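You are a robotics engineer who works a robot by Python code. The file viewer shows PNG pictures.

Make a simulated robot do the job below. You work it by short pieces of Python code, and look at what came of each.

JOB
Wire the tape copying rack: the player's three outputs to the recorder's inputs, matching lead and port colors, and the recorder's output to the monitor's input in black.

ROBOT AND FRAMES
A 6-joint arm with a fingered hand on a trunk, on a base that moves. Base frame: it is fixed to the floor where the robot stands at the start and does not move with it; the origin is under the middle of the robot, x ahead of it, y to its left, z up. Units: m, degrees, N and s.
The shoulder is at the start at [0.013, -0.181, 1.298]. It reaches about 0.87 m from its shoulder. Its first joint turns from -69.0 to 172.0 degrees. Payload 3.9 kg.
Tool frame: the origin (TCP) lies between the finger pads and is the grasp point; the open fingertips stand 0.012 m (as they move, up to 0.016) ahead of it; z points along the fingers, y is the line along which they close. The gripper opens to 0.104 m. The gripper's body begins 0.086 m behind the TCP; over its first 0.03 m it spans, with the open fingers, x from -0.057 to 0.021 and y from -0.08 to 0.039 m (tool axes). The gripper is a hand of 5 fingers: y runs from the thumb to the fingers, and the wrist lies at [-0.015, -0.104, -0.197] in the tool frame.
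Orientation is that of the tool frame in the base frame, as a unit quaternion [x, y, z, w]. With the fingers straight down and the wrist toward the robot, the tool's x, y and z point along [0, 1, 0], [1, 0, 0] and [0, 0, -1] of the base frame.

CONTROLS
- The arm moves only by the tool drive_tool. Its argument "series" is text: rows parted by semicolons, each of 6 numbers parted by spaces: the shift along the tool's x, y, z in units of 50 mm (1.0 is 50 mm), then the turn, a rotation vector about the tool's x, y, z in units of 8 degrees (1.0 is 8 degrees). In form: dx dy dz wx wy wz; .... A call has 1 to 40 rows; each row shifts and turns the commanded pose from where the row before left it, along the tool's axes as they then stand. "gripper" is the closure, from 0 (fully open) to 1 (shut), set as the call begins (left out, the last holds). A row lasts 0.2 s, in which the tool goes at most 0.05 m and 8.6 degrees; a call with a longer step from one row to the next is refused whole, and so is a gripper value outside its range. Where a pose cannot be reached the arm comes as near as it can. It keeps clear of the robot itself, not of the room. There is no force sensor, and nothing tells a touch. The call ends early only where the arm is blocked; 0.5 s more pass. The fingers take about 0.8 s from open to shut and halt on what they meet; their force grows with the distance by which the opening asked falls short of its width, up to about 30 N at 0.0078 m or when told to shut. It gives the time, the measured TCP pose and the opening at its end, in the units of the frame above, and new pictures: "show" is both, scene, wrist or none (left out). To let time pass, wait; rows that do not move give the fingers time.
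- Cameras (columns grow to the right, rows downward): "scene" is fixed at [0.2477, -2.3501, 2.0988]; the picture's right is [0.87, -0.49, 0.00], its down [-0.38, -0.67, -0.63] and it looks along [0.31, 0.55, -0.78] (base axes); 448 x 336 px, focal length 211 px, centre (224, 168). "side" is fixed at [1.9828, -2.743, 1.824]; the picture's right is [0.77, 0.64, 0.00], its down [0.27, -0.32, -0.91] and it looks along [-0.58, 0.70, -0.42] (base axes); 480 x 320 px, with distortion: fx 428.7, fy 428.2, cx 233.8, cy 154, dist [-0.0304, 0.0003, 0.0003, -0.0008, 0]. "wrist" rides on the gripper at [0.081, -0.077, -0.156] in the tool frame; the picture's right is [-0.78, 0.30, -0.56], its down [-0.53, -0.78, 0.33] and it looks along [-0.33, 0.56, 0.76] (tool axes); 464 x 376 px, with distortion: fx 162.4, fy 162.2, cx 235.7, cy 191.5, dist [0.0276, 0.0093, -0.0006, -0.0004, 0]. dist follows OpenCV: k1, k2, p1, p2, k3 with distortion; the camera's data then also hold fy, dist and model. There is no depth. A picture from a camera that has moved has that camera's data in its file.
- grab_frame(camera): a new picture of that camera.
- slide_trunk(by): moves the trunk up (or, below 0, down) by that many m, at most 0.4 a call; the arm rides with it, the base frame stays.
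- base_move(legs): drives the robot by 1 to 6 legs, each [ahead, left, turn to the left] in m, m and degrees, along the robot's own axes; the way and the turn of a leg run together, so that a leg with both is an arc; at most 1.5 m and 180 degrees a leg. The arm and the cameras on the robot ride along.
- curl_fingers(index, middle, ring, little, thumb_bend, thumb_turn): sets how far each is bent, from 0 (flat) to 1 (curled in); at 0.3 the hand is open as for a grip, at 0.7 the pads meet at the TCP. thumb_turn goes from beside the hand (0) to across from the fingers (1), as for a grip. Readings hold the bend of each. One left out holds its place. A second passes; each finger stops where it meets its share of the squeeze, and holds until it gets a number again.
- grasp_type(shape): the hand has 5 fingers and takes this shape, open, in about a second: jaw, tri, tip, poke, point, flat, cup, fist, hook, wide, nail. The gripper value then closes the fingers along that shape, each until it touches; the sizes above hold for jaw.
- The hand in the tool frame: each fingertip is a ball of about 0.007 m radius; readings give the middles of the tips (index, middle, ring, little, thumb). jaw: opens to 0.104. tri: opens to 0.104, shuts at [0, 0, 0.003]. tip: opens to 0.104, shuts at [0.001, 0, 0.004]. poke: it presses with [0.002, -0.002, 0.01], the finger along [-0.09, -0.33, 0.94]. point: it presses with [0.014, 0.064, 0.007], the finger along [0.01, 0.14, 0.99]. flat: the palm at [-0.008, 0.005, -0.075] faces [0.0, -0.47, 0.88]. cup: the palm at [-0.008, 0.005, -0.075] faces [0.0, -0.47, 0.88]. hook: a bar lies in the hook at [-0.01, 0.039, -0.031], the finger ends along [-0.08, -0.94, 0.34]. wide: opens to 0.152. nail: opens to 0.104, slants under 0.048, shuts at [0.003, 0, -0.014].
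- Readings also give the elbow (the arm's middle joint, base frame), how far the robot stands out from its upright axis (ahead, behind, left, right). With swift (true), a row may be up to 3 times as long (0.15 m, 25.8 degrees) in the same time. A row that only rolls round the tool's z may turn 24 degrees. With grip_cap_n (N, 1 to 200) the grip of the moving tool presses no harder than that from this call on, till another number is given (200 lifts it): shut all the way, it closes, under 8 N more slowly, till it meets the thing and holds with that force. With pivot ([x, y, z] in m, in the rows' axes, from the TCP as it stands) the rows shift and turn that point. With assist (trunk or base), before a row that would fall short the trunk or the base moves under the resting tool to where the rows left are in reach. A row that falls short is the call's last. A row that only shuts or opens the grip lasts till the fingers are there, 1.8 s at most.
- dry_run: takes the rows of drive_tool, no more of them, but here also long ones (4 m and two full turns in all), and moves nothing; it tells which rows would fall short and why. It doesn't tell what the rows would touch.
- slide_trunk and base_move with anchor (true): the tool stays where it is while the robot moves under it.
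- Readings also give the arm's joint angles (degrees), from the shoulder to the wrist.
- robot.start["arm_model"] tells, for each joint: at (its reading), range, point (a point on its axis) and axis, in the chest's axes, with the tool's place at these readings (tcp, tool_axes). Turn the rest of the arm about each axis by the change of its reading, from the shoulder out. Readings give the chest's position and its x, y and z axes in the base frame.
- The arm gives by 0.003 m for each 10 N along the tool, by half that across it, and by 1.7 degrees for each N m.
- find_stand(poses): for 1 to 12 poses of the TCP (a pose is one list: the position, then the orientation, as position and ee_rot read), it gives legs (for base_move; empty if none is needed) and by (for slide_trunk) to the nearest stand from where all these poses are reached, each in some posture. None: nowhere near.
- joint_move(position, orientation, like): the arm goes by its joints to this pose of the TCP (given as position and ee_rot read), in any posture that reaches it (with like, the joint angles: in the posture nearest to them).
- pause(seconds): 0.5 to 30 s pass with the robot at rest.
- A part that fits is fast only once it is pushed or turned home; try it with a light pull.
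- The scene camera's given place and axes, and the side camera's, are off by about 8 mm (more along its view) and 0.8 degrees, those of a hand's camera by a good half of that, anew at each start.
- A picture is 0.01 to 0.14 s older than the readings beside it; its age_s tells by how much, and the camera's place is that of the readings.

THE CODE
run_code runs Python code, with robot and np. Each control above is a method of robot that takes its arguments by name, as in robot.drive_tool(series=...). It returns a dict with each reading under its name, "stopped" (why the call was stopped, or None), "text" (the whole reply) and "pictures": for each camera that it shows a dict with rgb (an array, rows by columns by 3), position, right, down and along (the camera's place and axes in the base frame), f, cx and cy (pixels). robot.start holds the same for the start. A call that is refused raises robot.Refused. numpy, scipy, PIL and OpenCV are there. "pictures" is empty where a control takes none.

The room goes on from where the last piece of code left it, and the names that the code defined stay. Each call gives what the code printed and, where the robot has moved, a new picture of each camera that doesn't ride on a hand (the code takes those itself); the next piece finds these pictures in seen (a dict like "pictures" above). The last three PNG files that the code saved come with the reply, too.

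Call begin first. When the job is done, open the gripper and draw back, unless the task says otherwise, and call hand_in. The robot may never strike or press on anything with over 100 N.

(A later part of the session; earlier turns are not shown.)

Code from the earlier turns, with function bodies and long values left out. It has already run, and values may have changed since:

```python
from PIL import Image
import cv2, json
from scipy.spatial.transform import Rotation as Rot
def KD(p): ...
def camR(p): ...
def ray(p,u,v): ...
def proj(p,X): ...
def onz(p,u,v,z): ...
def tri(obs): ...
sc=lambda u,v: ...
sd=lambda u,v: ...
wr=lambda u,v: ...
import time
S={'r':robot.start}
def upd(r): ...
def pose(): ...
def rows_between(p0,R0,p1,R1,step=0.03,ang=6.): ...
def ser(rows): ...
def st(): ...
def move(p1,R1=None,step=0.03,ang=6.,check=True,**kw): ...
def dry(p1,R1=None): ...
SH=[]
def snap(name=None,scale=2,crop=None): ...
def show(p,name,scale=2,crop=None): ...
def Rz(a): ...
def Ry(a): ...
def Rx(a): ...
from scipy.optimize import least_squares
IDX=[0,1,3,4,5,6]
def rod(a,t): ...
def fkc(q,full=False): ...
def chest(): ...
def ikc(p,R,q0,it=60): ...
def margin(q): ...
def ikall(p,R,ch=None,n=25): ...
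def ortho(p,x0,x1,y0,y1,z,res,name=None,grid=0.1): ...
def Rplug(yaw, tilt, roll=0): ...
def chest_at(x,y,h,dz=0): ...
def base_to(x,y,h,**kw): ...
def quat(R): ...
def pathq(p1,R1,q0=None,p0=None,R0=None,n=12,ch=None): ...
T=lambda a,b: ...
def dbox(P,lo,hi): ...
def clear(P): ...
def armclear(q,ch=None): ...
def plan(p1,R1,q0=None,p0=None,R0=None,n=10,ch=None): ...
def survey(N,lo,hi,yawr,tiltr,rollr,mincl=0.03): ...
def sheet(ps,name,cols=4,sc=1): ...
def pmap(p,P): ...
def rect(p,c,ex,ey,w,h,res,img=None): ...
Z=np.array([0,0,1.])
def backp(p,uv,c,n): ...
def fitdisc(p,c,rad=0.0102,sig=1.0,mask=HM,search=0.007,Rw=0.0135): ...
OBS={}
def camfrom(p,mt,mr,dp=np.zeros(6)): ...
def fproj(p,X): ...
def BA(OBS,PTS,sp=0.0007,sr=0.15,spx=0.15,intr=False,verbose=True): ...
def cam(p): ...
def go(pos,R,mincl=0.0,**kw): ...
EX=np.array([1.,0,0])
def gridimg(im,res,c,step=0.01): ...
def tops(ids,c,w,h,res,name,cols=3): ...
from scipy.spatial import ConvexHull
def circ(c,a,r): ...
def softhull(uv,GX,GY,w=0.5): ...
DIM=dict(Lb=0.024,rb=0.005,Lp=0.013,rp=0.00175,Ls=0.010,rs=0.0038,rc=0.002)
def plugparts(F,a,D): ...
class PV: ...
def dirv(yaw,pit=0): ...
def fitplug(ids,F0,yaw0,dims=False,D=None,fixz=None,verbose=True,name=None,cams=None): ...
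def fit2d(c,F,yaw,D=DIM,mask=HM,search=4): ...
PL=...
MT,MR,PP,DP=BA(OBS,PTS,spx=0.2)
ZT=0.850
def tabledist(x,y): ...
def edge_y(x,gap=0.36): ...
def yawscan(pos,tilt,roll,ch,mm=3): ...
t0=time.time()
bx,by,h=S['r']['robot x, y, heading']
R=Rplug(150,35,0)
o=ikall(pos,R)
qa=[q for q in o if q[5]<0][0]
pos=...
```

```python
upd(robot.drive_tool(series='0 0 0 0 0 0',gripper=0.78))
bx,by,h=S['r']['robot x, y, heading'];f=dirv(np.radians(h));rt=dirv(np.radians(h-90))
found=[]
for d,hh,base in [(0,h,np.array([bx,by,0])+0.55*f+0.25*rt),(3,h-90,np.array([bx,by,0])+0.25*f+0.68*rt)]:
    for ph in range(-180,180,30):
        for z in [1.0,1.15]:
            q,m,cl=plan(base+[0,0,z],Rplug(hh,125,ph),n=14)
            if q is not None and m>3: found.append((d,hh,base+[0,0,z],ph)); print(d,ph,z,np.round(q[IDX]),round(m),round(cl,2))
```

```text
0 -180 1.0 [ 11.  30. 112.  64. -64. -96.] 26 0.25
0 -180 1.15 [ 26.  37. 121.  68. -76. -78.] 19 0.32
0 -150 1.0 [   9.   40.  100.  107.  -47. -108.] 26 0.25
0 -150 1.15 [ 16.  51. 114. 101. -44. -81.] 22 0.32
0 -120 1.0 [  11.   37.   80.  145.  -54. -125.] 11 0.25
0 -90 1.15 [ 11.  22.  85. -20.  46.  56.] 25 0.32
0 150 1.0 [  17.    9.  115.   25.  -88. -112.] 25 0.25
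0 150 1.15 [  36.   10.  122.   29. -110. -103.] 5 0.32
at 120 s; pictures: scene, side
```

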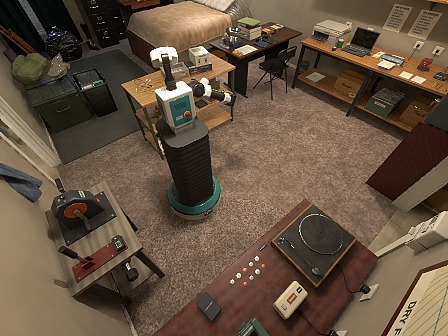

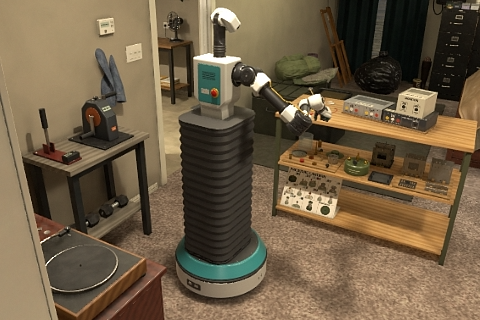

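```python
pos=np.array([bx,by,0])+0.55*f+0.25*rt+[0,0,1.0]
for th in [35,0,20,30,40,45,50,55,60]:
    if go(pos,Rplug(h,90+th,180),0.05,step=0.04,ang=7.5,check=False) is None: continue
    bx_,by_,h_=S['r']['robot x, y, heading'];f_=dirv(np.radians(h_));p,R=pose()
    print(th,'support',round(S['r']['stands out'][0]-(p-[bx_,by_,0])@f_,4),'tips',np.round(np.array(S['r']['fingertips'])@R.T@f_,4))
st()
```

```text
35 support 0.0135 tips [ 0.0037 -0.0333 -0.0311 -0.0291  0.0027]
0 support 0.0126 tips [ 0.0043 -0.0471 -0.0555 -0.0615  0.0033]
20 support 0.0122 tips [ 0.0041 -0.0412 -0.0437 -0.0452  0.0032]
30 support 0.0126 tips [ 0.0039 -0.0361 -0.0354 -0.0345  0.0029]
40 support 0.0149 tips [ 0.0035 -0.0304 -0.0267 -0.0237  0.0026]
45 support 0.0134 tips [ 0.0035 -0.0271 -0.022  -0.0178  0.0022]
50 support 0.0174 tips [ 0.003  -0.0234 -0.0167 -0.0114  0.0022]
55 support 0.0217 tips [ 0.0029 -0.0197 -0.0115 -0.0052  0.0018]
60 support 0.0278 tips [ 0.0025 -0.0161 -0.0067  0.0006  0.0016]
t 132.6 pos [0.7497, -0.5274, 1.0005] q [0.713, -0.651, -0.193, -0.176] w 0.0206 J [27.8, 23.6, 0.0, 101.9, 60.6, -93.4, -81.4] elbow [0.8491, -0.8882, 1.0415]
at 133 s; pictures: scene, side
```

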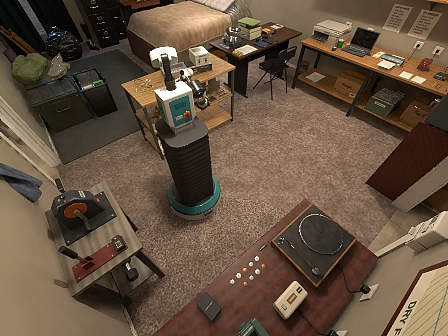

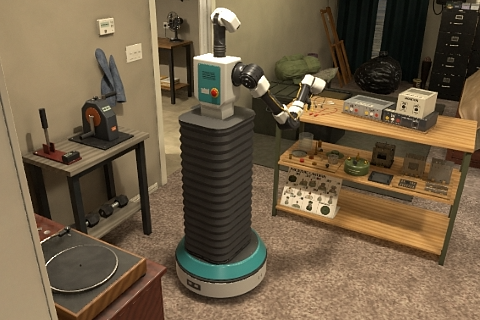

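```python
CTOOL=dict(SH[-1]);CTOOL['position']=MT;CTOOL['right'],CTOOL['down'],CTOOL['along']=MR.T
print('tips proj',fproj(CTOOL,np.array(SH[-1]['tips'])[[0,4]]))
for n,uv,x in [('tip',(234,213.6),0.0),('DIP',(240,206.6),0.001),('PIP',(251,194.4),0.003),('IP',(228,237),0.002),('MCP',(246,246),0.004)]:
    print(n,backp(CTOOL,np.array([uv],float),np.array([x,0,0]),EX))
TILT=38
def branchA(pos,R,ch):
    c,C=ch;best=None
    for q0 in ([10,30,0,80,60,-90,-50],[10,30,0,80,20,-60,40],[15,15,0,85,-20,-75,115]):
        q,ok=ikc(C.T@(np.array(pos)-c),C.T@R,q0,40)
        if ok and q[5]<0: return q
def stands(poses,hs,xs,gaps=(0.36,),top=8):
    out=[]
    for h in hs:
        for bx in xs:
            for g in gaps:
                by=edge_y(bx,g);ch=chest_at(bx,by,h);qs=[branchA(p,R,ch) for p,R in poses]
                if any(q is None for q in qs): continue
                m=min(min(margin(q),abs(q[5])-15,(q[3]-15)) for q in qs);out.append((round(m),h,round(bx,2),round(by,3),[np.round(q[IDX]).astype(int).tolist() for q in qs],round(min(armclear(q,ch)[-4:].min() for q in qs),3)))
    out.sort(key=lambda t:-t[0])
    for o in out[:top]: print(o)
    return out
P=PP['Y2']
o=stands([(P+[0,0,0.005],Rplug(-52,TILT)),(P+[0.05,0,0.12],Rplug(-70,TILT))],range(150,221,10),np.arange(0.6,1.11,0.05))
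```

```text
tips proj [[234.893  213.8475]
 [228.2875 233.4892]]
tip [[0.     0.014  0.0068]]
DIP [[ 0.001   0.0205 -0.0041]]
PIP [[ 0.003   0.0302 -0.0239]]
IP [[ 0.002  -0.0197 -0.0026]]
MCP [[ 0.004  -0.0341 -0.043 ]]
(10, 170, np.float64(0.9), np.float64(-0.629), [[31, 40, 47, 82, -105, -56], [-15, 83, 87, 138, -67, -39]], np.float64(0.081))
(5, 160, np.float64(0.8), np.float64(-0.646), [[26, 39, 57, 82, -110, -57], [-11, 80, 89, 132, -75, -41]], np.float64(0.082))
(4, 160, np.float64(0.85), np.float64(-0.637), [[37, 33, 45, 72, -111, -60], [5, 65, 89, 115, -85, -28]], np.float64(0.087))
(1, 150, np.float64(0.8), np.float64(-0.646), [[44, 25, 37, 61, -114, -67], [18, 51, 86, 102, -101, -27]], np.float64(0.097))
at 133 s; pictures: none, as the robot has not moved
```

```python
def stands(poses,hs,xs,gaps=(0.36,),dzs=(0,),top=8):
    out=[]
    for dz in dzs:
      for h in hs:
        for bx in xs:
            for g in gaps:
                by=edge_y(bx,g);ch=chest_at(bx,by,h,dz);qs=[]
                for p,R in poses:
                    q=branchA(p,R,ch)
                    if q is None: break
                    qs.append(q)
                if len(qs)<len(poses): continue
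                m=min(min(margin(q),abs(q[5])-15,(q[3]-15)) for q in qs);out.append((round(m),int(h),round(float(bx),2),round(float(by),3),dz,[np.round(q[IDX]).astype(int).tolist() for q in qs],round(float(min(armclear(q,ch)[-4:].min() for q in qs)),3)))
    out.sort(key=lambda t:-t[0])
    for o in out[:top]: print(o)
    return out
o=stands([(P+[0,0,0.005],Rplug(-52,TILT)),(P+[0.0,0,0.07],Rplug(-52,TILT))],range(160,211,10),np.arange(0.7,1.06,0.05),dzs=(0.05,0,-0.1),top=14)
```

```text
(27, 180, 0.85, -0.637, 0, [[-6, 63, 64, 118, -88, -57], [-19, 79, 73, 137, -80, -57]], 0.091)
(26, 180, 0.8, -0.646, 0.05, [[-8, 59, 56, 116, -89, -67], [-25, 75, 69, 137, -80, -66]], 0.097)
(26, 190, 0.9, -0.629, 0.05, [[-3, 59, 46, 116, -89, -66], [-22, 74, 62, 138, -79, -63]], 0.097)
(26, 190, 0.95, -0.621, 0, [[1, 62, 52, 117, -89, -57], [-14, 76, 64, 136, -82, -54]], 0.09)
(25, 190, 1.0, -0.612, -0.1, [[4, 71, 62, 122, -90, -44], [-5, 83, 68, 137, -86, -43]], 0.066)
(22, 180, 0.85, -0.637, 0.05, [[5, 54, 51, 105, -93, -64], [-8, 66, 67, 122, -87, -57]], 0.097)
(22, 170, 0.75, -0.654, 0, [[-6, 62, 69, 114, -93, -60], [-18, 78, 78, 133, -85, -60]], 0.093)
(21, 170, 0.7, -0.663, 0.05, [[-7, 58, 59, 110, -94, -71], [-22, 73, 72, 130, -86, -68]], 0.097)
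(20, 180, 0.9, -0.629, 0, [[9, 56, 57, 105, -95, -54], [1, 67, 70, 118, -90, -47]], 0.081)
(20, 170, 0.8, -0.646, -0.1, [[-5, 73, 80, 125, -91, -48], [-16, 91, 83, 144, -84, -52]], 0.074)
(18, 190, 1.0, -0.612, 0, [[23, 54, 36, 97, -97, -59], [9, 65, 57, 115, -92, -47]], 0.089)
(18, 180, 0.9, -0.629, -0.1, [[-3, 73, 74, 126, -87, -45], [-15, 90, 77, 146, -81, -49]], 0.072)
(17, 170, 0.75, -0.654, 0.05, [[3, 53, 56, 102, -98, -66], [-8, 65, 71, 118, -91, -59]], 0.097)
(17, 180, 0.9, -0.629, 0.05, [[21, 48, 38, 92, -98, -65], [7, 58, 61, 108, -94, -52]], 0.097)
at 133 s; pictures: none, as the robot has not moved
```

```python
def relpose(ahead,right,z,ryaw,tilt,roll=0):
    bx,by,h=S['r']['robot x, y, heading']
    return np.array([bx,by,z])+Rz(h)@np.array([ahead,-right,0]),Rplug(h+ryaw,tilt,roll)
print(go(*relpose(0.45,0.33,0.98,110,40),0.05,step=0.04,ang=7.5) is not None);st()
print(go(*relpose(0.30,0.47,0.95,120,38),0.05,step=0.04,ang=7.5) is not None);st()
base_to(0.85,-1.05,180)
base_to(0.85,-0.64,180);st()
snap('a');
```

```text
True
t 135.7 pos [0.8386, -0.6164, 0.98] q [-0.206, 0.917, -0.077, -0.332] w 0.0206 J [12.8, 51.7, 0.0, 94.7, 95.6, -75.0, -2.3] elbow [0.9857, -0.9709, 1.1053]
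True
t 137.8 pos [0.9937, -0.7571, 0.9492] q [-0.29, 0.9, -0.098, -0.312] w 0.0206 J [-20.7, 84.9, 0.0, 78.3, 144.3, -70.4, -50.5] elbow [1.0646, -1.0167, 1.2567]
base [0.8492, -1.045, 180.2] [0.5566, -0.5789, 0.9501]
base [0.855, -0.6469, 180.2] [0.5608, -0.1761, 0.9494]
t 148.0 pos [0.5608, -0.1761, 0.9494] q [0.82, -0.472, 0.281, 0.165] w 0.0206 J [-20.5, 84.8, 0.0, 78.3, 144.1, -70.5, -50.3] elbow [0.8234, -0.136, 1.2584]
at 148 s; pictures: scene, side, a.png
```

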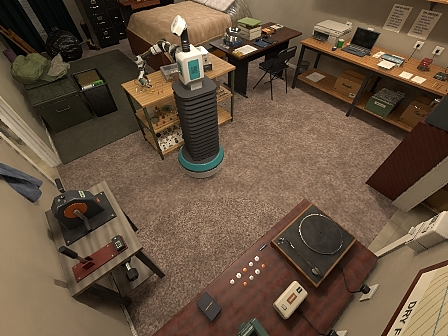

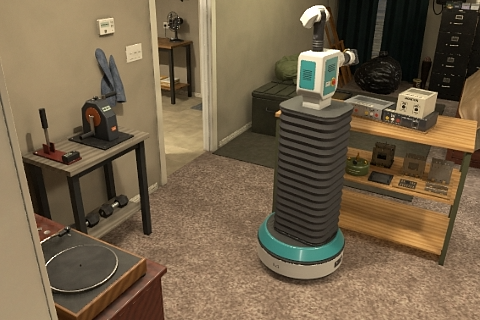

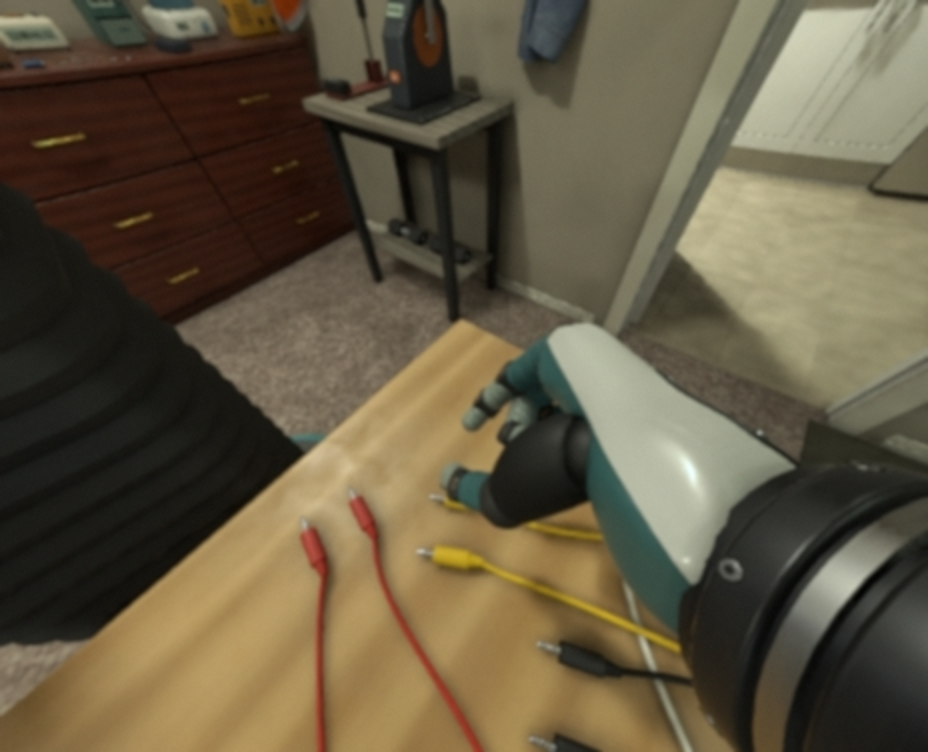

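```python
BALL=np.array([0.0003,0,0.0034])
def overlay(p,items,name,crop=(180,170,290,270),sc=9,c=None,ret=False):
    c=c or cam(p);x0,y0,x1,y1=crop
    im=cv2.resize(p['rgb'][y0:y1,x0:x1],None,fx=sc,fy=sc,interpolation=cv2.INTER_CUBIC)
    tf=lambda uv:np.round(((uv-[x0,y0])+0.5)*sc-0.5).astype(np.int32)
    for it in items:
        if isinstance(it,tuple):
            for q in plugparts(it[0],it[1],it[2] if len(it)>2 else DIM):
                uv=fproj(c,q);cv2.polylines(im,[tf(uv[ConvexHull(uv).vertices])],True,(0,255,255),1,cv2.LINE_AA)
        else:
            u=tf(fproj(c,it)[0]);cv2.drawMarker(im,(int(u[0]),int(u[1])),(255,0,255),cv2.MARKER_CROSS,14,1)
    if name: Image.fromarray(im).save(name+'.png')
    if ret: return im
def tipsW(p): return [p['tcp']+p['R']@np.array(p['tips'][i]) for i in (0,4)]
a=dirv(np.radians(-52));M=PP['Y2'].copy();R=Rplug(-52,TILT)
ims=[];ids=[]
for dz in [0.05,0.022]:
    go(M+[0,0,dz]-R@BALL,R,-0.03,step=0.02);upd(robot.pause(seconds=0.5));p=snap();ids.append(p['id']);st()
    ims.append(overlay(p,[(PP[n]+a*0.0125,a) for n in ('Y1','Y2')]+tipsW(p),None,sc=8,ret=True))
Image.fromarray(np.hstack(ims)).save('a.png')
```

```text
t 150.4 pos [0.5974, -0.1531, 0.9103] q [0.849, -0.416, 0.293, 0.144] w 0.0206 J [-10.8, 73.2, 0.0, 69.9, 128.6, -85.1, -54.9] elbow [0.8335, -0.1468, 1.1992]
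t 151.7 pos [0.599, -0.1529, 0.8802] q [0.852, -0.411, 0.292, 0.142] w 0.0206 J [-4.9, 66.3, 0.0, 65.4, 120.0, -88.9, -55.8] elbow [0.8287, -0.1608, 1.1617]
at 152 s; pictures: scene, side, a.png
```

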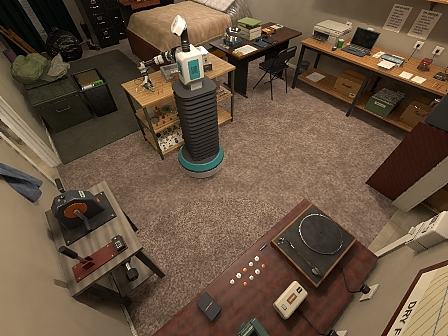

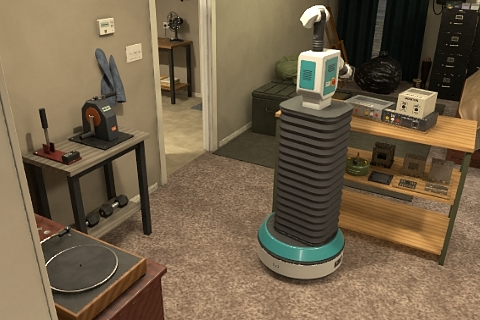

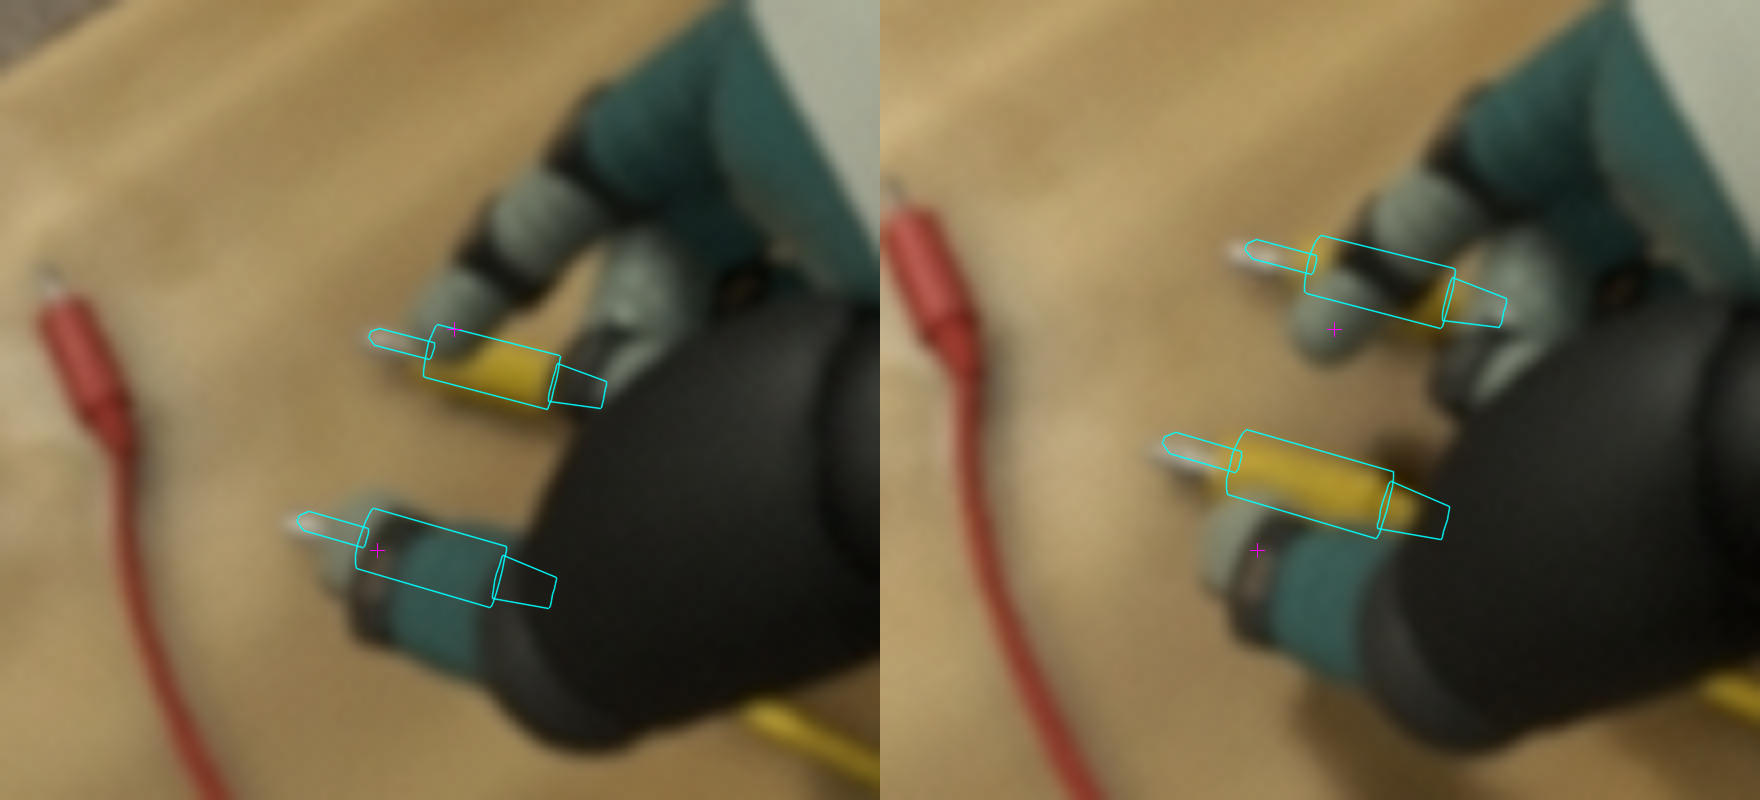

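```python
HM=np.zeros((376,464),np.uint8)
cv2.fillPoly(HM,[np.array([(218,232),(226,229),(243,232),(250,218),(246,207),(238,219),(228,215),(232,202),(250,180),(272,160),(305,158),(400,225),(464,225),(464,376),(335,376),(338,315),(292,252),(255,266),(240,258),(220,247)])],1)
PLY={n:PL[n][1] for n in PL};PP['R2']=np.array([0.670,-0.230,0.8555]);PP['K1'][2]=0.856
def addobs(ids,names):
    for n in names:
        s=n;a=dirv(np.radians(PLY[n]))
        for i in ids:
            f=fit2d(cam(SH[i]),PP[n]+a*0.0125,PLY[n],search=2)
            if f is not None:
                s+=' %d:%s|%.1f'%(i,np.round(f[0]-fproj(cam(SH[i]),PP[n])[0],1),f[1]);OBS[(i,n)]=f[0]
        print(s)
print(ids)
addobs([30,31,32],['Y1','Y2','R1','R2','K1','K2']);addobs([25,28],['R1','R2'])
MT,MR,P2,DP=BA(OBS,PP,spx=0.2);PP.update(P2)
for n in PP: print(n,PP[n])
```

```text
[31, 32]
Y1
Y2 30:[-1.3  0.6]|5.3
R1 30:[-0.8  0.9]|5.9 31:[-1.4  0.1]|7.1 32:[-1.9  0.9]|7.5
R2 30:[-1.6  0.3]|6.1 31:[-1.9  0. ]|6.6 32:[0.  0.5]|8.7
K1 30:[0.8 0.8]|7.0
K2 31:[-0.5  0.7]|6.8 32:[-0.7  2.1]|8.1
R1 25:[-0.5 -0.3]|6.5
R2 25:[-0.2  0.5]|6.8
mount [ 0.9769 -1.0457 -1.8845  5.9064  8.7294 -6.7599 -0.     -0.     -0.     -0.    ] sd [0.5141 0.4896 0.5781 1.7102 1.3527 1.3784 1.     1.     1.     1.    ] px rms 0.1429011521106812
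7 [-0.4  0.2 -0.3] [-0.09  0.03  0.1 ] 0.04 11
8 [-0.1  0.1  0.1] [0.03 0.02 0.04] 0.04 11
9 [ 0.6 -1.9 -0.2] [-0.04  0.12  0.05] 0.04 9
10 [-0.3 -0.6  0.3] [-0.04 -0.05  0.08] 0.05 8
11 [ 0.1 -0.1  0.2] [ 0.04 -0.02 -0.  ] 0.22 10
12 [-0.2  1.1  0.8] [ 0.07  0.04 -0.  ] 0.11 11
13 [0.  0.3 1. ] [0.09 0.03 0.02] 0.04 9
14 [ 0.2 -0.   0. ] [ 0.   -0.02 -0.07] 0.05 9
15 [-0.3 -0.3 -0.3] [-0.05  0.05 -0.06] 0.05 9
16 [0.2 0.3 0.1] [ 0.03 -0.08 -0.01] 0.04 9
17 [-0.3 -0.7 -0.6] [-0.09 -0.    0.06] 0.03 11
18 [0.3 0.3 0.2] [ 0.05 -0.01 -0.01] 0.05 6
19 [ 0.4  0.8 -0.9] [ 0.01 -0.05 -0.02] 0.07 7
20 [0.  0.3 0.1] [ 0.03 -0.01 -0.01] 0.15 6
21 [-0.2 -0.2  0.7] [ 0.02 -0.01  0.08] 0.14 4
22 [ 0.7  0.8 -0.9] [-0.16 -0.06 -0.04] 0.38 5
23 [-0.5 -0.3  0.1] [0.02 0.02 0.06] 0.1 4
24 [0.5 0.1 0.1] [-0.04  0.03 -0.08] 0.12 6
25 [ 0.4 -0.7 -0.2] [0.08 0.1  0.14] 0.16 9
26 [-0.4  0.2  0.5] [-0.01  0.03 -0.13] 0.15 7
27 [0.6 0.2 0.1] [ 0.01 -0.05 -0.02] 0.08 2
28 [-0.3 -0.3 -0.1] [0.05 0.01 0.1 ] 0.11 5
30 [-0.2 -0.  -0.9] [-0.05  0.04 -0.15] 0.25 4
31 [-0.5  0.2 -0.9] [ 0.03  0.05 -0.17] 0.12 3
32 [-0.5 -0.5  0.5] [-0.04 -0.03  0.07] 0.58 3
K1 [ 0.5772 -0.0602  0.8563]
K2 [ 0.6105 -0.0375  0.8545]
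R1 [ 0.6323 -0.227   0.8554]
W1 [0.6353 0.0821 0.8555]
W2 [0.6049 0.1077 0.8545]
Y1 [ 0.5687 -0.1792  0.8566]
Y2 [ 0.6003 -0.1546  0.857 ]
mI [ 1.1981 -0.0816  0.9923]
mO [ 1.2774 -0.0869  0.9925]
pIr [ 0.8838 -0.0617  0.8954]
pIw [ 0.8477 -0.0595  0.8957]
pIy [ 0.8117 -0.0573  0.8956]
pOr [ 1.0317 -0.071   0.8958]
pOw [ 0.9955 -0.0686  0.8957]
pOy [ 0.9597 -0.0664  0.8957]
rIr [ 1.1775 -0.0801  0.8963]
rIw [ 1.1416 -0.0777  0.8962]
rIy [ 1.1057 -0.0755  0.8961]
rO [ 1.2853 -0.0865  0.8962]
R2 [ 0.6707 -0.2311  0.8551]
at 152 s; pictures: none, as the robot has not moved
```

```python
def nudge(d,rv=(0,0,0),n=1,pivot=None,wait=0,**kw):
    p,R=pose();d=np.array(d,float);rvt=R.T@np.array(rv,float)
    n=int(max(n,np.ceil(np.linalg.norm(d)/0.04),np.ceil(np.linalg.norm(rv)/7)));rows=[]
    for i in range(n):
        rows.append(np.r_[R.T@d/n/0.05,rvt/n/8]);R=R@Rot.from_rotvec(np.radians(rvt/n)).as_matrix()
    rows+=[np.zeros(6)]*wait
    if pivot is not None: kw['pivot']=[float(x) for x in pivot]
    return upd(robot.drive_tool(series=ser(rows),**kw))
def track(p0,p1,uv,r=14):
    g0=cv2.cvtColor(p0['rgb'],cv2.COLOR_RGB2GRAY);g1=cv2.cvtColor(p1['rgb'],cv2.COLOR_RGB2GRAY)
    a=np.array(uv,'f4').reshape(-1,1,2);b,s,e=cv2.calcOpticalFlowPyrLK(g0,g1,a,None,winSize=(2*r+1,2*r+1),maxLevel=2,criteria=(3,50,0.001))
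    return (b-a).reshape(-1,2)
M=PP['Y2'].copy();M[2]=0.862
go(M-R@BALL,R,-0.04,step=0.008);upd(robot.pause(seconds=0.5));p=snap();st()
pts=[PP['R1'],PP['R2']]
for k in range(7):
    nudge([0,0,-0.001],wait=1);q=snap()
    c=cam(p);uv=fproj(c,pts);J=(fproj(c,np.array(pts)+[0,0,0.001])-uv).ravel();d=track(p,q,uv).ravel()
    print(k,'ball z',round(np.mean(tipsW(q),0)[2],4),'img dz mm',round(d@J/(J@J),2),np.round(d,2),q['tips'][0],q['tips'][4],np.round(track(p,q,[[234,210],[225,238]],5),2).ravel());p=q
    if k>=2 and d@J/(J@J)<0.3: break
overlay(p,[(PP[n]+a*0.0125,a) for n in ('Y1','Y2')]+tipsW(p),'a')
```

```text
t 153.1 pos [0.5974, -0.1534, 0.8645] q [0.85, -0.414, 0.293, 0.144] w 0.0206 J [-2.2, 63.2, 0.0, 62.2, 116.3, -90.2, -56.9] elbow [0.8181, -0.1701, 1.1476]
0 ball z 0.8595 img dz mm 0.86 [-0.27 -0.31 -0.45 -0.2 ] [-0.0004, 0.0179, 0.0043] [0.0, -0.0196, 0.0033] [ 0.3  -0.01  0.12  0.11]
1 ball z 0.8604 img dz mm 0.92 [-0.42 -0.32 -0.45 -0.18] [-0.0004, 0.0179, 0.0043] [0.0, -0.0196, 0.0033] [-0.06  0.03 -0.57  0.46]
2 ball z 0.8607 img dz mm 0.32 [-0.21 -0.02 -0.24 -0.05] [-0.0008, 0.0183, 0.0039] [0.0006, -0.0185, 0.003] [-0.32 -0.38 -0.43 -0.48]
3 ball z 0.8611 img dz mm 0.28 [ 0.1  -0.25  0.13 -0.24] [-0.0001, 0.0167, 0.003] [0.0006, -0.0185, 0.003] [0.07 0.62 0.12 0.04]
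at 157 s; pictures: scene, side, a.png
```

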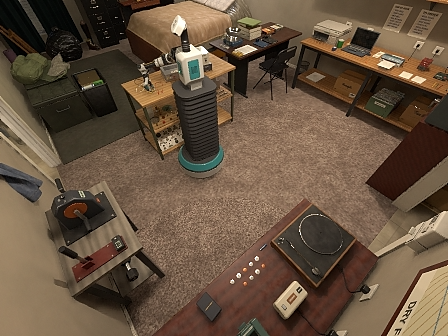

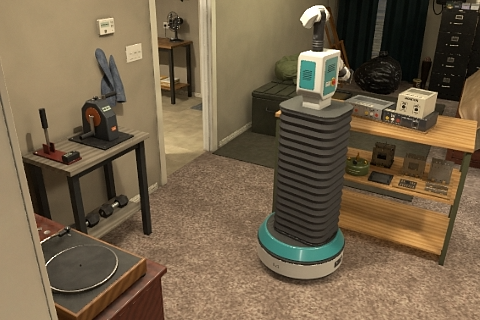

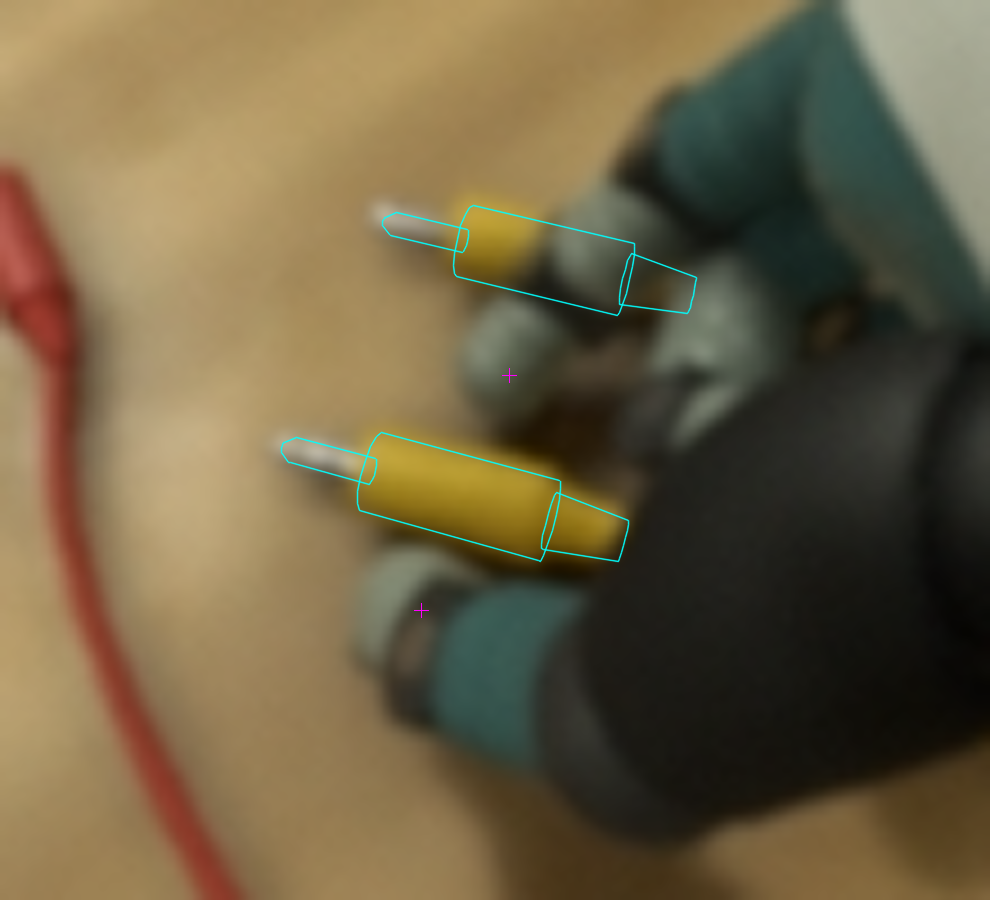

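```python
nudge([0,0,0.0013],wait=1);p0=snap()
r=upd(robot.drive_tool(series='0 0 0 0 0 0;0 0 0 0 0 0;0 0 0 0 0 0',gripper=1.0,grip_cap_n=20));p1=snap();st();print(p1['tips'],r['bend']);print(r['text'][:200])
nudge([0,0,0.015],n=3,wait=1);p2=snap();st();print(p2['tips'])
c0=cam(p0)
Image.fromarray(np.hstack([overlay(p,[(PP['Y2']+a*0.0125,a)],None,crop=(195,190,265,255),sc=9,c=c0,ret=True) for p in (p0,p1,p2)])).save('a.png')
```

```text
t 159.0 pos [0.5957, -0.1532, 0.864] q [0.849, -0.414, 0.294, 0.145] w 0.0133 J [-1.4, 62.6, 0.0, 61.5, 115.7, -90.9, -57.0] elbow [0.8219, -0.1717, 1.145]
[[0.0016, 0.0054, 0.0014], [-0.0093, -0.0033, -0.058], [-0.0241, -0.006, -0.0632], [-0.0368, -0.0065, -0.0699], [0.0004, -0.0064, -0.0002]] [0.71, 1.0, 1.0, 1.0, 0.65, 1.0]
time: 159.0
position: [0.5957, -0.1532, 0.864]
ee_rot: [0.849, -0.414, 0.294, 0.145]
gripper_width: 0.0133
shape: tip
bend: [0.71, 1.0, 1.0, 1.0, 0.65, 1.0]
fingertips: [[0.0016, 0.0054, 0.0014], [-0.
t 160.3 pos [0.5967, -0.154, 0.8755] q [0.849, -0.415, 0.293, 0.143] w 0.0 J [-4.4, 65.5, 0.0, 64.5, 119.2, -89.0, -56.1] elbow [0.8254, -0.1661, 1.1577]
[[0.0015, 0.006, 0.0048], [-0.0088, -0.0036, -0.0477], [-0.0249, -0.006, -0.0558], [-0.0362, -0.0079, -0.0627], [0.0, -0.0078, 0.003]]
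at 160 s; pictures: scene, side, a.png
```

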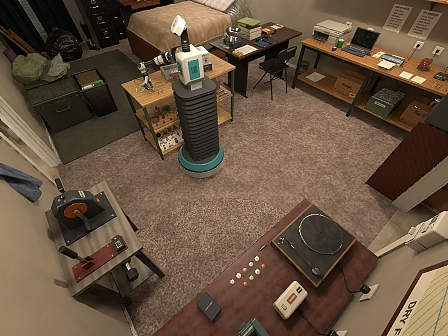

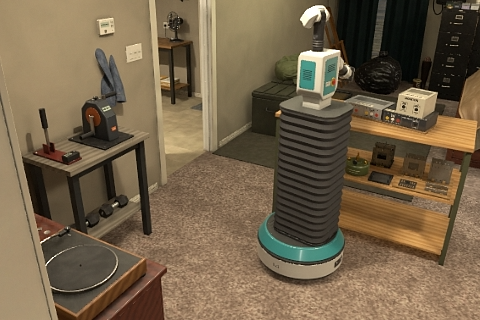

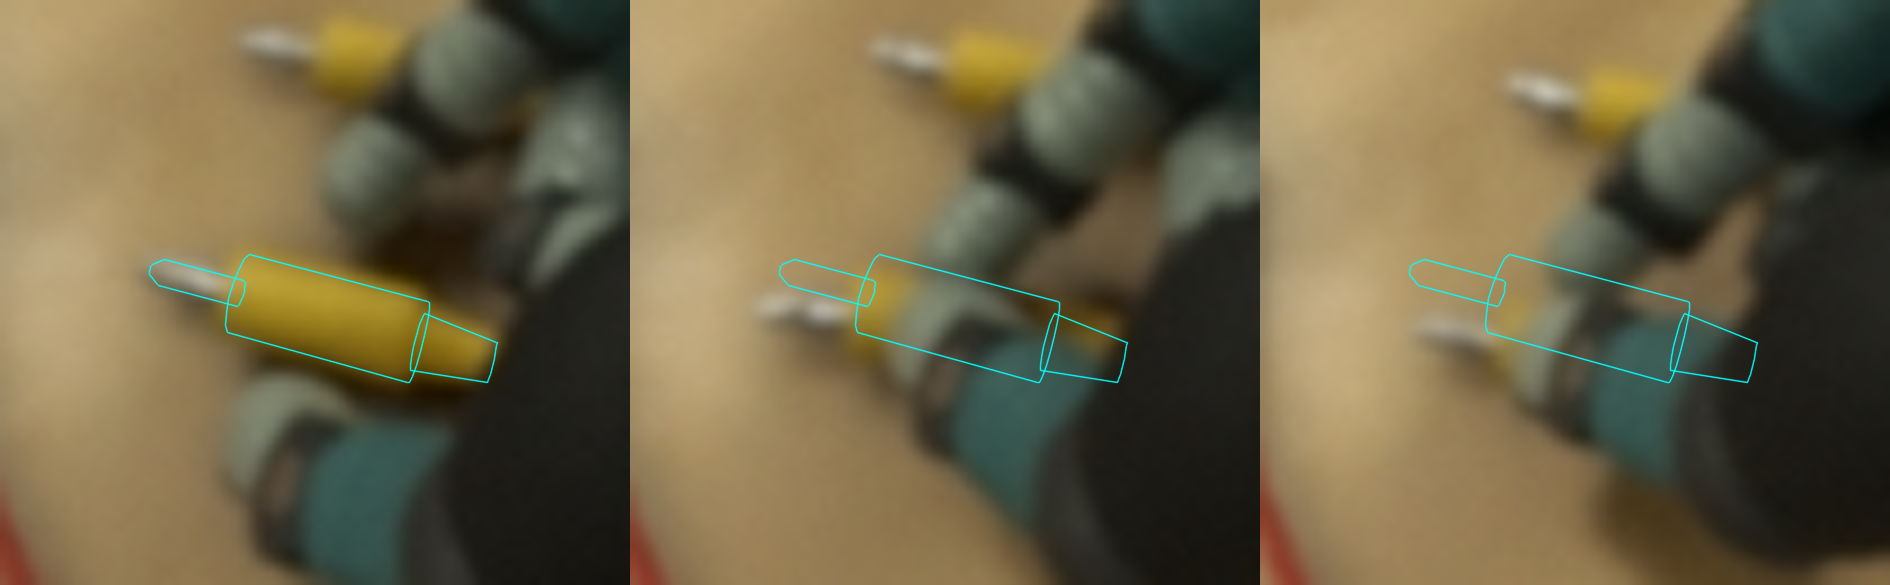

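```python
nudge([0,0,0.02],n=2)
upd(robot.grasp_type(shape='nail'))
upd(robot.drive_tool(series='0 0 0 0 0 0;0 0 0 0 0 0',gripper=0.78));st();print(S['r']['fingertips'])
nudge(-0.03*a+np.cross(Z,a)*-0.0,wait=1);p=snap()
overlay(p,tipsW(p),'a',crop=(170,170,290,280),sc=8)
tops([p['id']],[0.595,-0.16,0.856],0.10,0.10,0.0002,'b',cols=1)
```

```text
t 164.2 pos [0.5981, -0.1544, 0.8964] q [0.85, -0.415, 0.292, 0.143] w 0.0225 J [-8.3, 69.9, 0.0, 68.0, 124.7, -86.6, -55.2] elbow [0.8319, -0.1555, 1.1803]
[[0.0018, 0.0182, -0.0139], [-0.0085, -0.0029, -0.0473], [-0.0247, -0.0074, -0.0551], [-0.036, -0.009, -0.0618], [0.0021, -0.0189, -0.0151]]
at 165 s; pictures: scene, side, a.png, b.png
```

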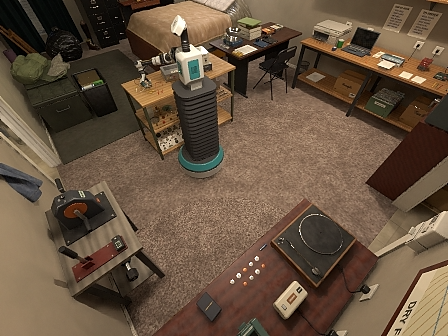

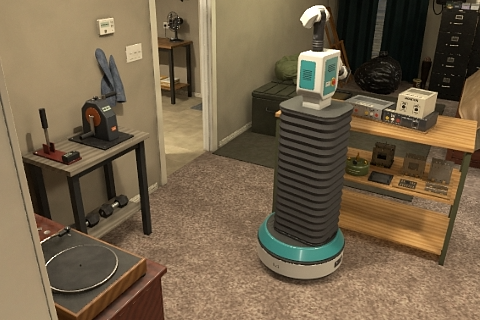

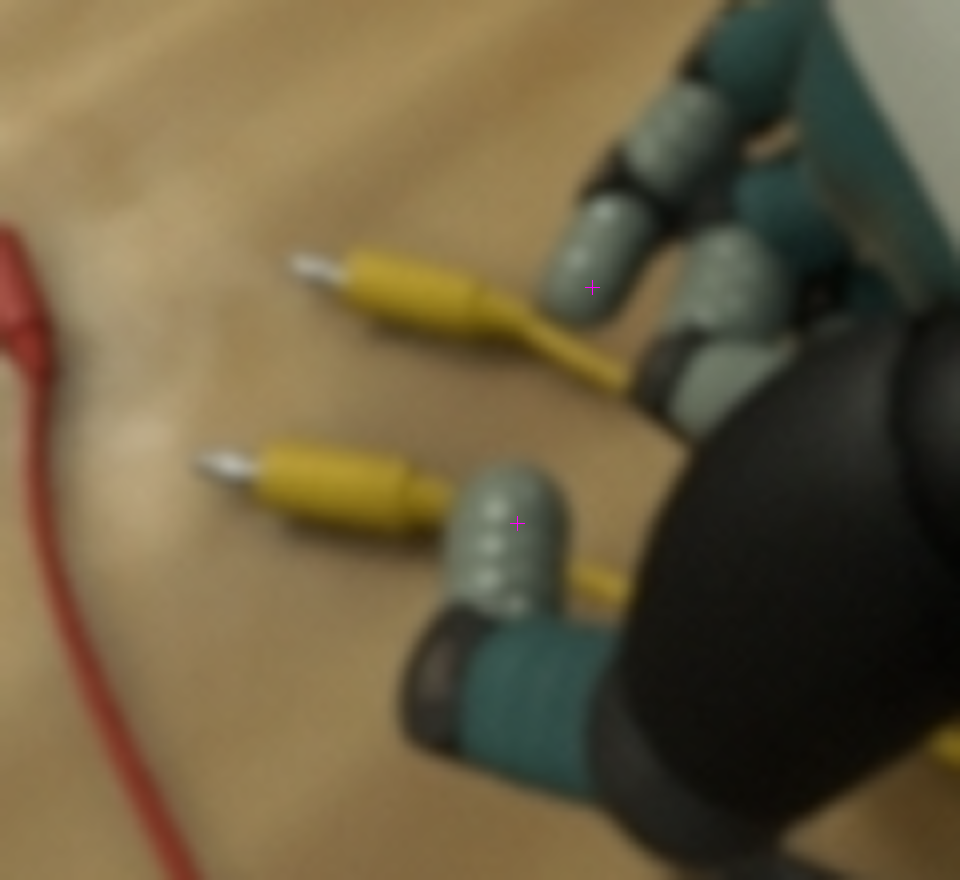

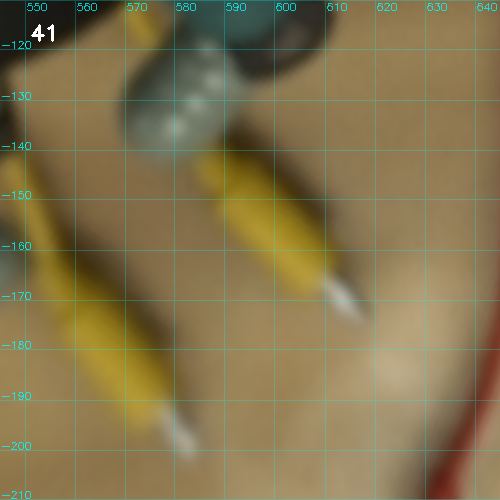

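```python
def locate(p,F0,yaw0,z=0.8558,mask=None,D=DIM,search=4,show_=None):
    c=cam(p);F=np.array(F0,float);F[2]=z;yaw=np.radians(yaw0);mask=HM if mask is None else mask
    for it in range(2):
        v=PV(c,F,dirv(yaw),D,mask,pad=6 if it==0 else 4.5)
        def un(x):
            y=yaw+x[2]*0.05;return F+1e-3*np.array([x[0],x[1],0])+(dirv(y)-dirv(yaw))*0.0125,y
        def f(x):
            F_,y=un(x);return v.res(F_,dirv(y),D)
        def jac(x):
            r0=f(x);return np.stack([(f(x+0.05*e)-r0)/0.05 for e in np.eye(3)],1)
        x0=np.zeros(3)
        if it==0 and search:
            G=[np.array([i,j,0],float) for i in np.arange(-search,search+1,2) for j in np.arange(-search,search+1,2)];x0=min(G,key=lambda g:(f(g)**2).sum())
        s=least_squares(f,x0,jac=jac,max_nfev=15,xtol=1e-3);F,yaw=un(s.x)
    print('F',F,'yaw %.1f rms %.1f frac %.2f'%(np.degrees(yaw),np.sqrt(np.mean(s.fun**2)),v.frac))
    return F,np.degrees(yaw)
upd(robot.grasp_type(shape='tip'));upd(robot.drive_tool(series='0 0 0 0 0 0;0 0 0 0 0 0',gripper=0.78))
F,yw=np.array([0.609,-0.1655,0.8558]),-46
R=Rplug(yw,TILT);a=dirv(np.radians(yw));M=F-a*0.0125
go(np.r_[M[:2],0.869]-R@BALL,R,-0.04,step=0.01);upd(robot.pause(seconds=0.5));p=snap()
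F,yw=locate(p,F,yw);a=dirv(np.radians(yw));M=F-a*0.0125
overlay(p,[(F,a)]+tipsW(p),'a');print(np.mean(tipsW(p),0)-M,p['tips'])
```

```text
F [ 0.6086 -0.1658  0.8558] yaw -47.6 rms 7.1 frac 0.63
[ 0.0011 -0.0005  0.0148] [[0.0001, 0.0188, 0.0042], [-0.0089, -0.0037, -0.0466], [-0.0247, -0.0074, -0.0551], [-0.0363, -0.0078, -0.0614], [0.0005, -0.0186, 0.0029]]
at 170 s; pictures: scene, side, a.png
```

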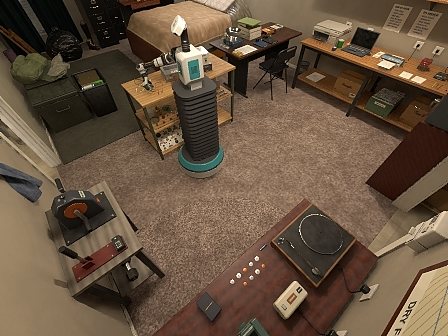

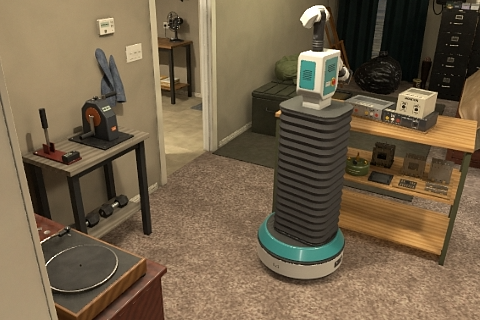

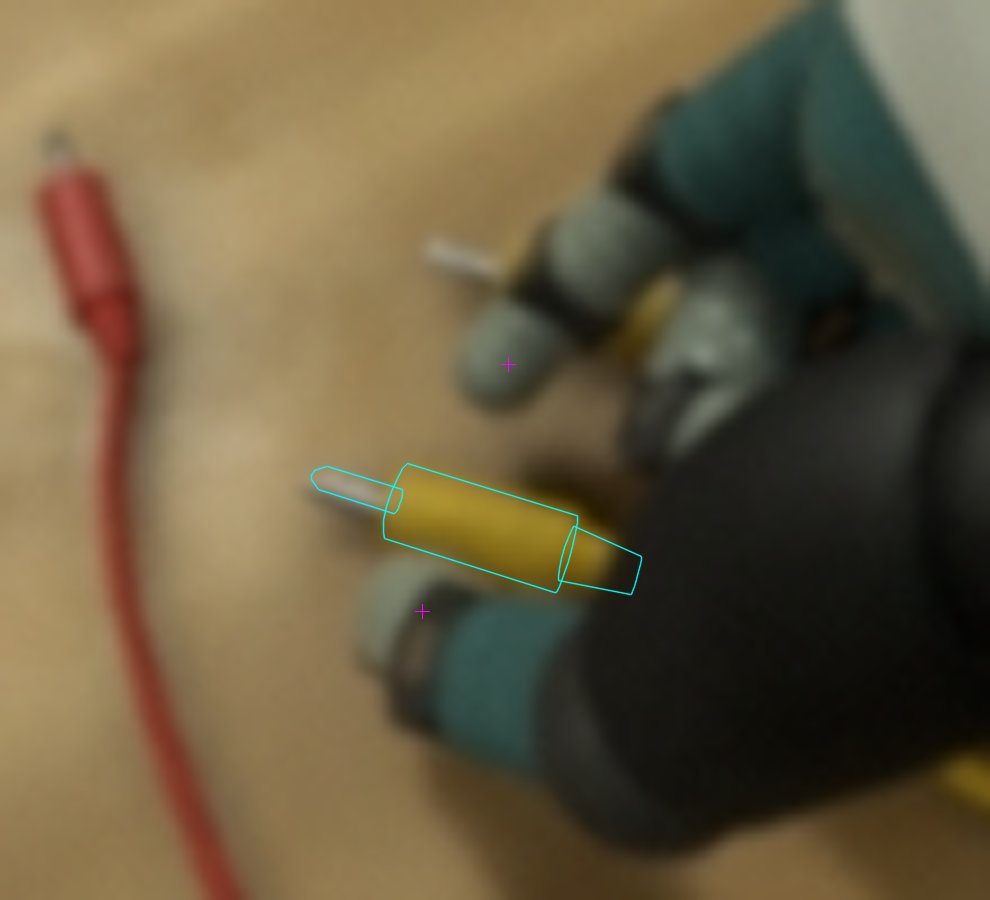

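```python
d=M-np.mean(tipsW(p),0)
nudge([d[0],d[1],0]);nudge([0,0,0.8595-np.mean(tipsW(p),0)[2]],n=4,wait=1);p0=snap();st();print(p0['tips'])
r=upd(robot.drive_tool(series='0 0 0 0 0 0',gripper=1.0,grip_cap_n=5));p1=snap();st();print(p1['tips'],r['bend'])
upd(robot.pause(seconds=1.0));p2=snap();st();print(p2['tips'],S['r']['bend'])
c0=cam(p0)
def strip(ps,items,name,c,crop=(195,190,265,255),sc=7):
    Image.fromarray(np.hstack([overlay(p,items,None,crop=crop,sc=sc,c=c,ret=True) for p in ps])).save(name+'.png')
strip([p0,p1,p2],[(F,a)],'a',c0,sc=9)
```

```text
t 171.5 pos [0.5984, -0.1529, 0.862] q [0.871, -0.369, 0.298, 0.127] w 0.022 J [3.8, 59.8, 0.0, 59.4, 109.1, -97.3, -59.9] elbow [0.8015, -0.1781, 1.1337]
[[0.0001, 0.0188, 0.0042], [-0.0089, -0.0037, -0.0466], [-0.0247, -0.0074, -0.0551], [-0.0363, -0.0078, -0.0614], [0.0014, -0.0206, 0.0026]]
t 172.3 pos [0.5986, -0.153, 0.8622] q [0.871, -0.369, 0.298, 0.127] w 0.0046 J [3.8, 59.8, 0.0, 59.5, 109.1, -97.3, -59.8] elbow [0.8015, -0.1781, 1.1337]
[[0.0012, 0.0102, 0.0052], [-0.0089, -0.0037, -0.0466], [-0.0247, -0.0074, -0.0551], [-0.0363, -0.0078, -0.0614], [0.001, -0.0147, 0.003]] [0.66, 0.93, 0.95, 0.96, 0.66, 1.0]
t 173.3 pos [0.5987, -0.153, 0.8619] q [0.871, -0.37, 0.298, 0.127] w 0.0061 J [3.8, 59.8, 0.0, 59.5, 109.0, -97.3, -59.8] elbow [0.8015, -0.1781, 1.1337]
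[[0.0016, 0.0085, 0.0045], [-0.0083, -0.004, -0.0527], [-0.0255, -0.0064, -0.0612], [-0.0375, -0.007, -0.067], [0.001, -0.0147, 0.003]] [0.68, 0.97, 0.99, 1.0, 0.66, 1.0]
at 173 s; pictures: scene, side, a.png
```

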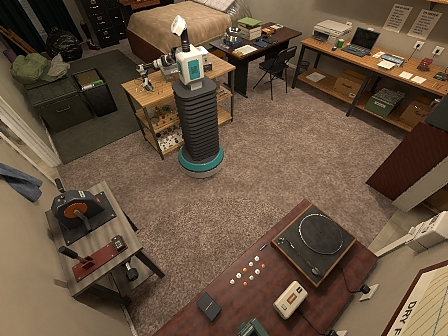

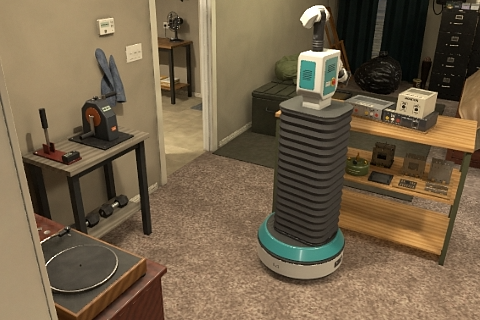

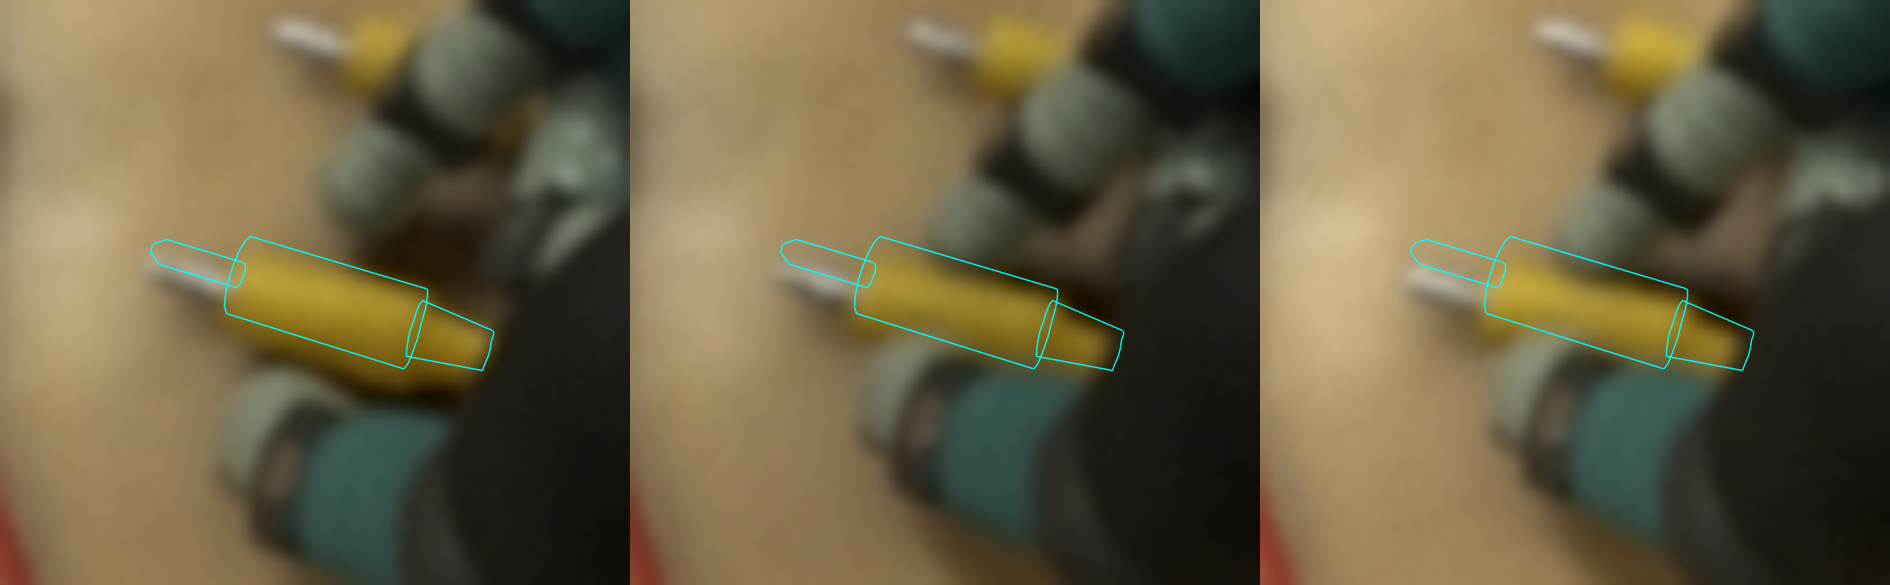

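```python
nudge([0,0,0.008],n=2,wait=1);p3=snap();st();print(p3['tips'])
nudge([0,0,0.016],n=2,wait=1);p4=snap();st();print(p4['tips'])
strip([p2,p3,p4],[(F,a)],'a',c0,sc=9)
```

```text
t 174.4 pos [0.5972, -0.1535, 0.8688] q [0.871, -0.369, 0.298, 0.128] w 0.0052 J [2.1, 61.3, 0.0, 61.5, 111.2, -96.3, -58.9] elbow [0.8085, -0.1724, 1.1375]
[[0.0016, 0.0085, 0.0045], [-0.0087, -0.003, -0.0523], [-0.0255, -0.0064, -0.0612], [-0.0357, -0.0071, -0.0668], [-0.0001, -0.0133, 0.0034]]
t 175.1 pos [0.5979, -0.1535, 0.885] q [0.871, -0.369, 0.298, 0.128] w 0.0052 J [-0.3, 64.1, 0.0, 64.4, 114.8, -95.1, -57.4] elbow [0.8142, -0.1671, 1.1512]
[[0.0016, 0.0085, 0.0045], [-0.0087, -0.003, -0.0523], [-0.0255, -0.0064, -0.0612], [-0.0357, -0.0071, -0.0668], [-0.0001, -0.0133, 0.0034]]
at 175 s; pictures: scene, side, a.png
```

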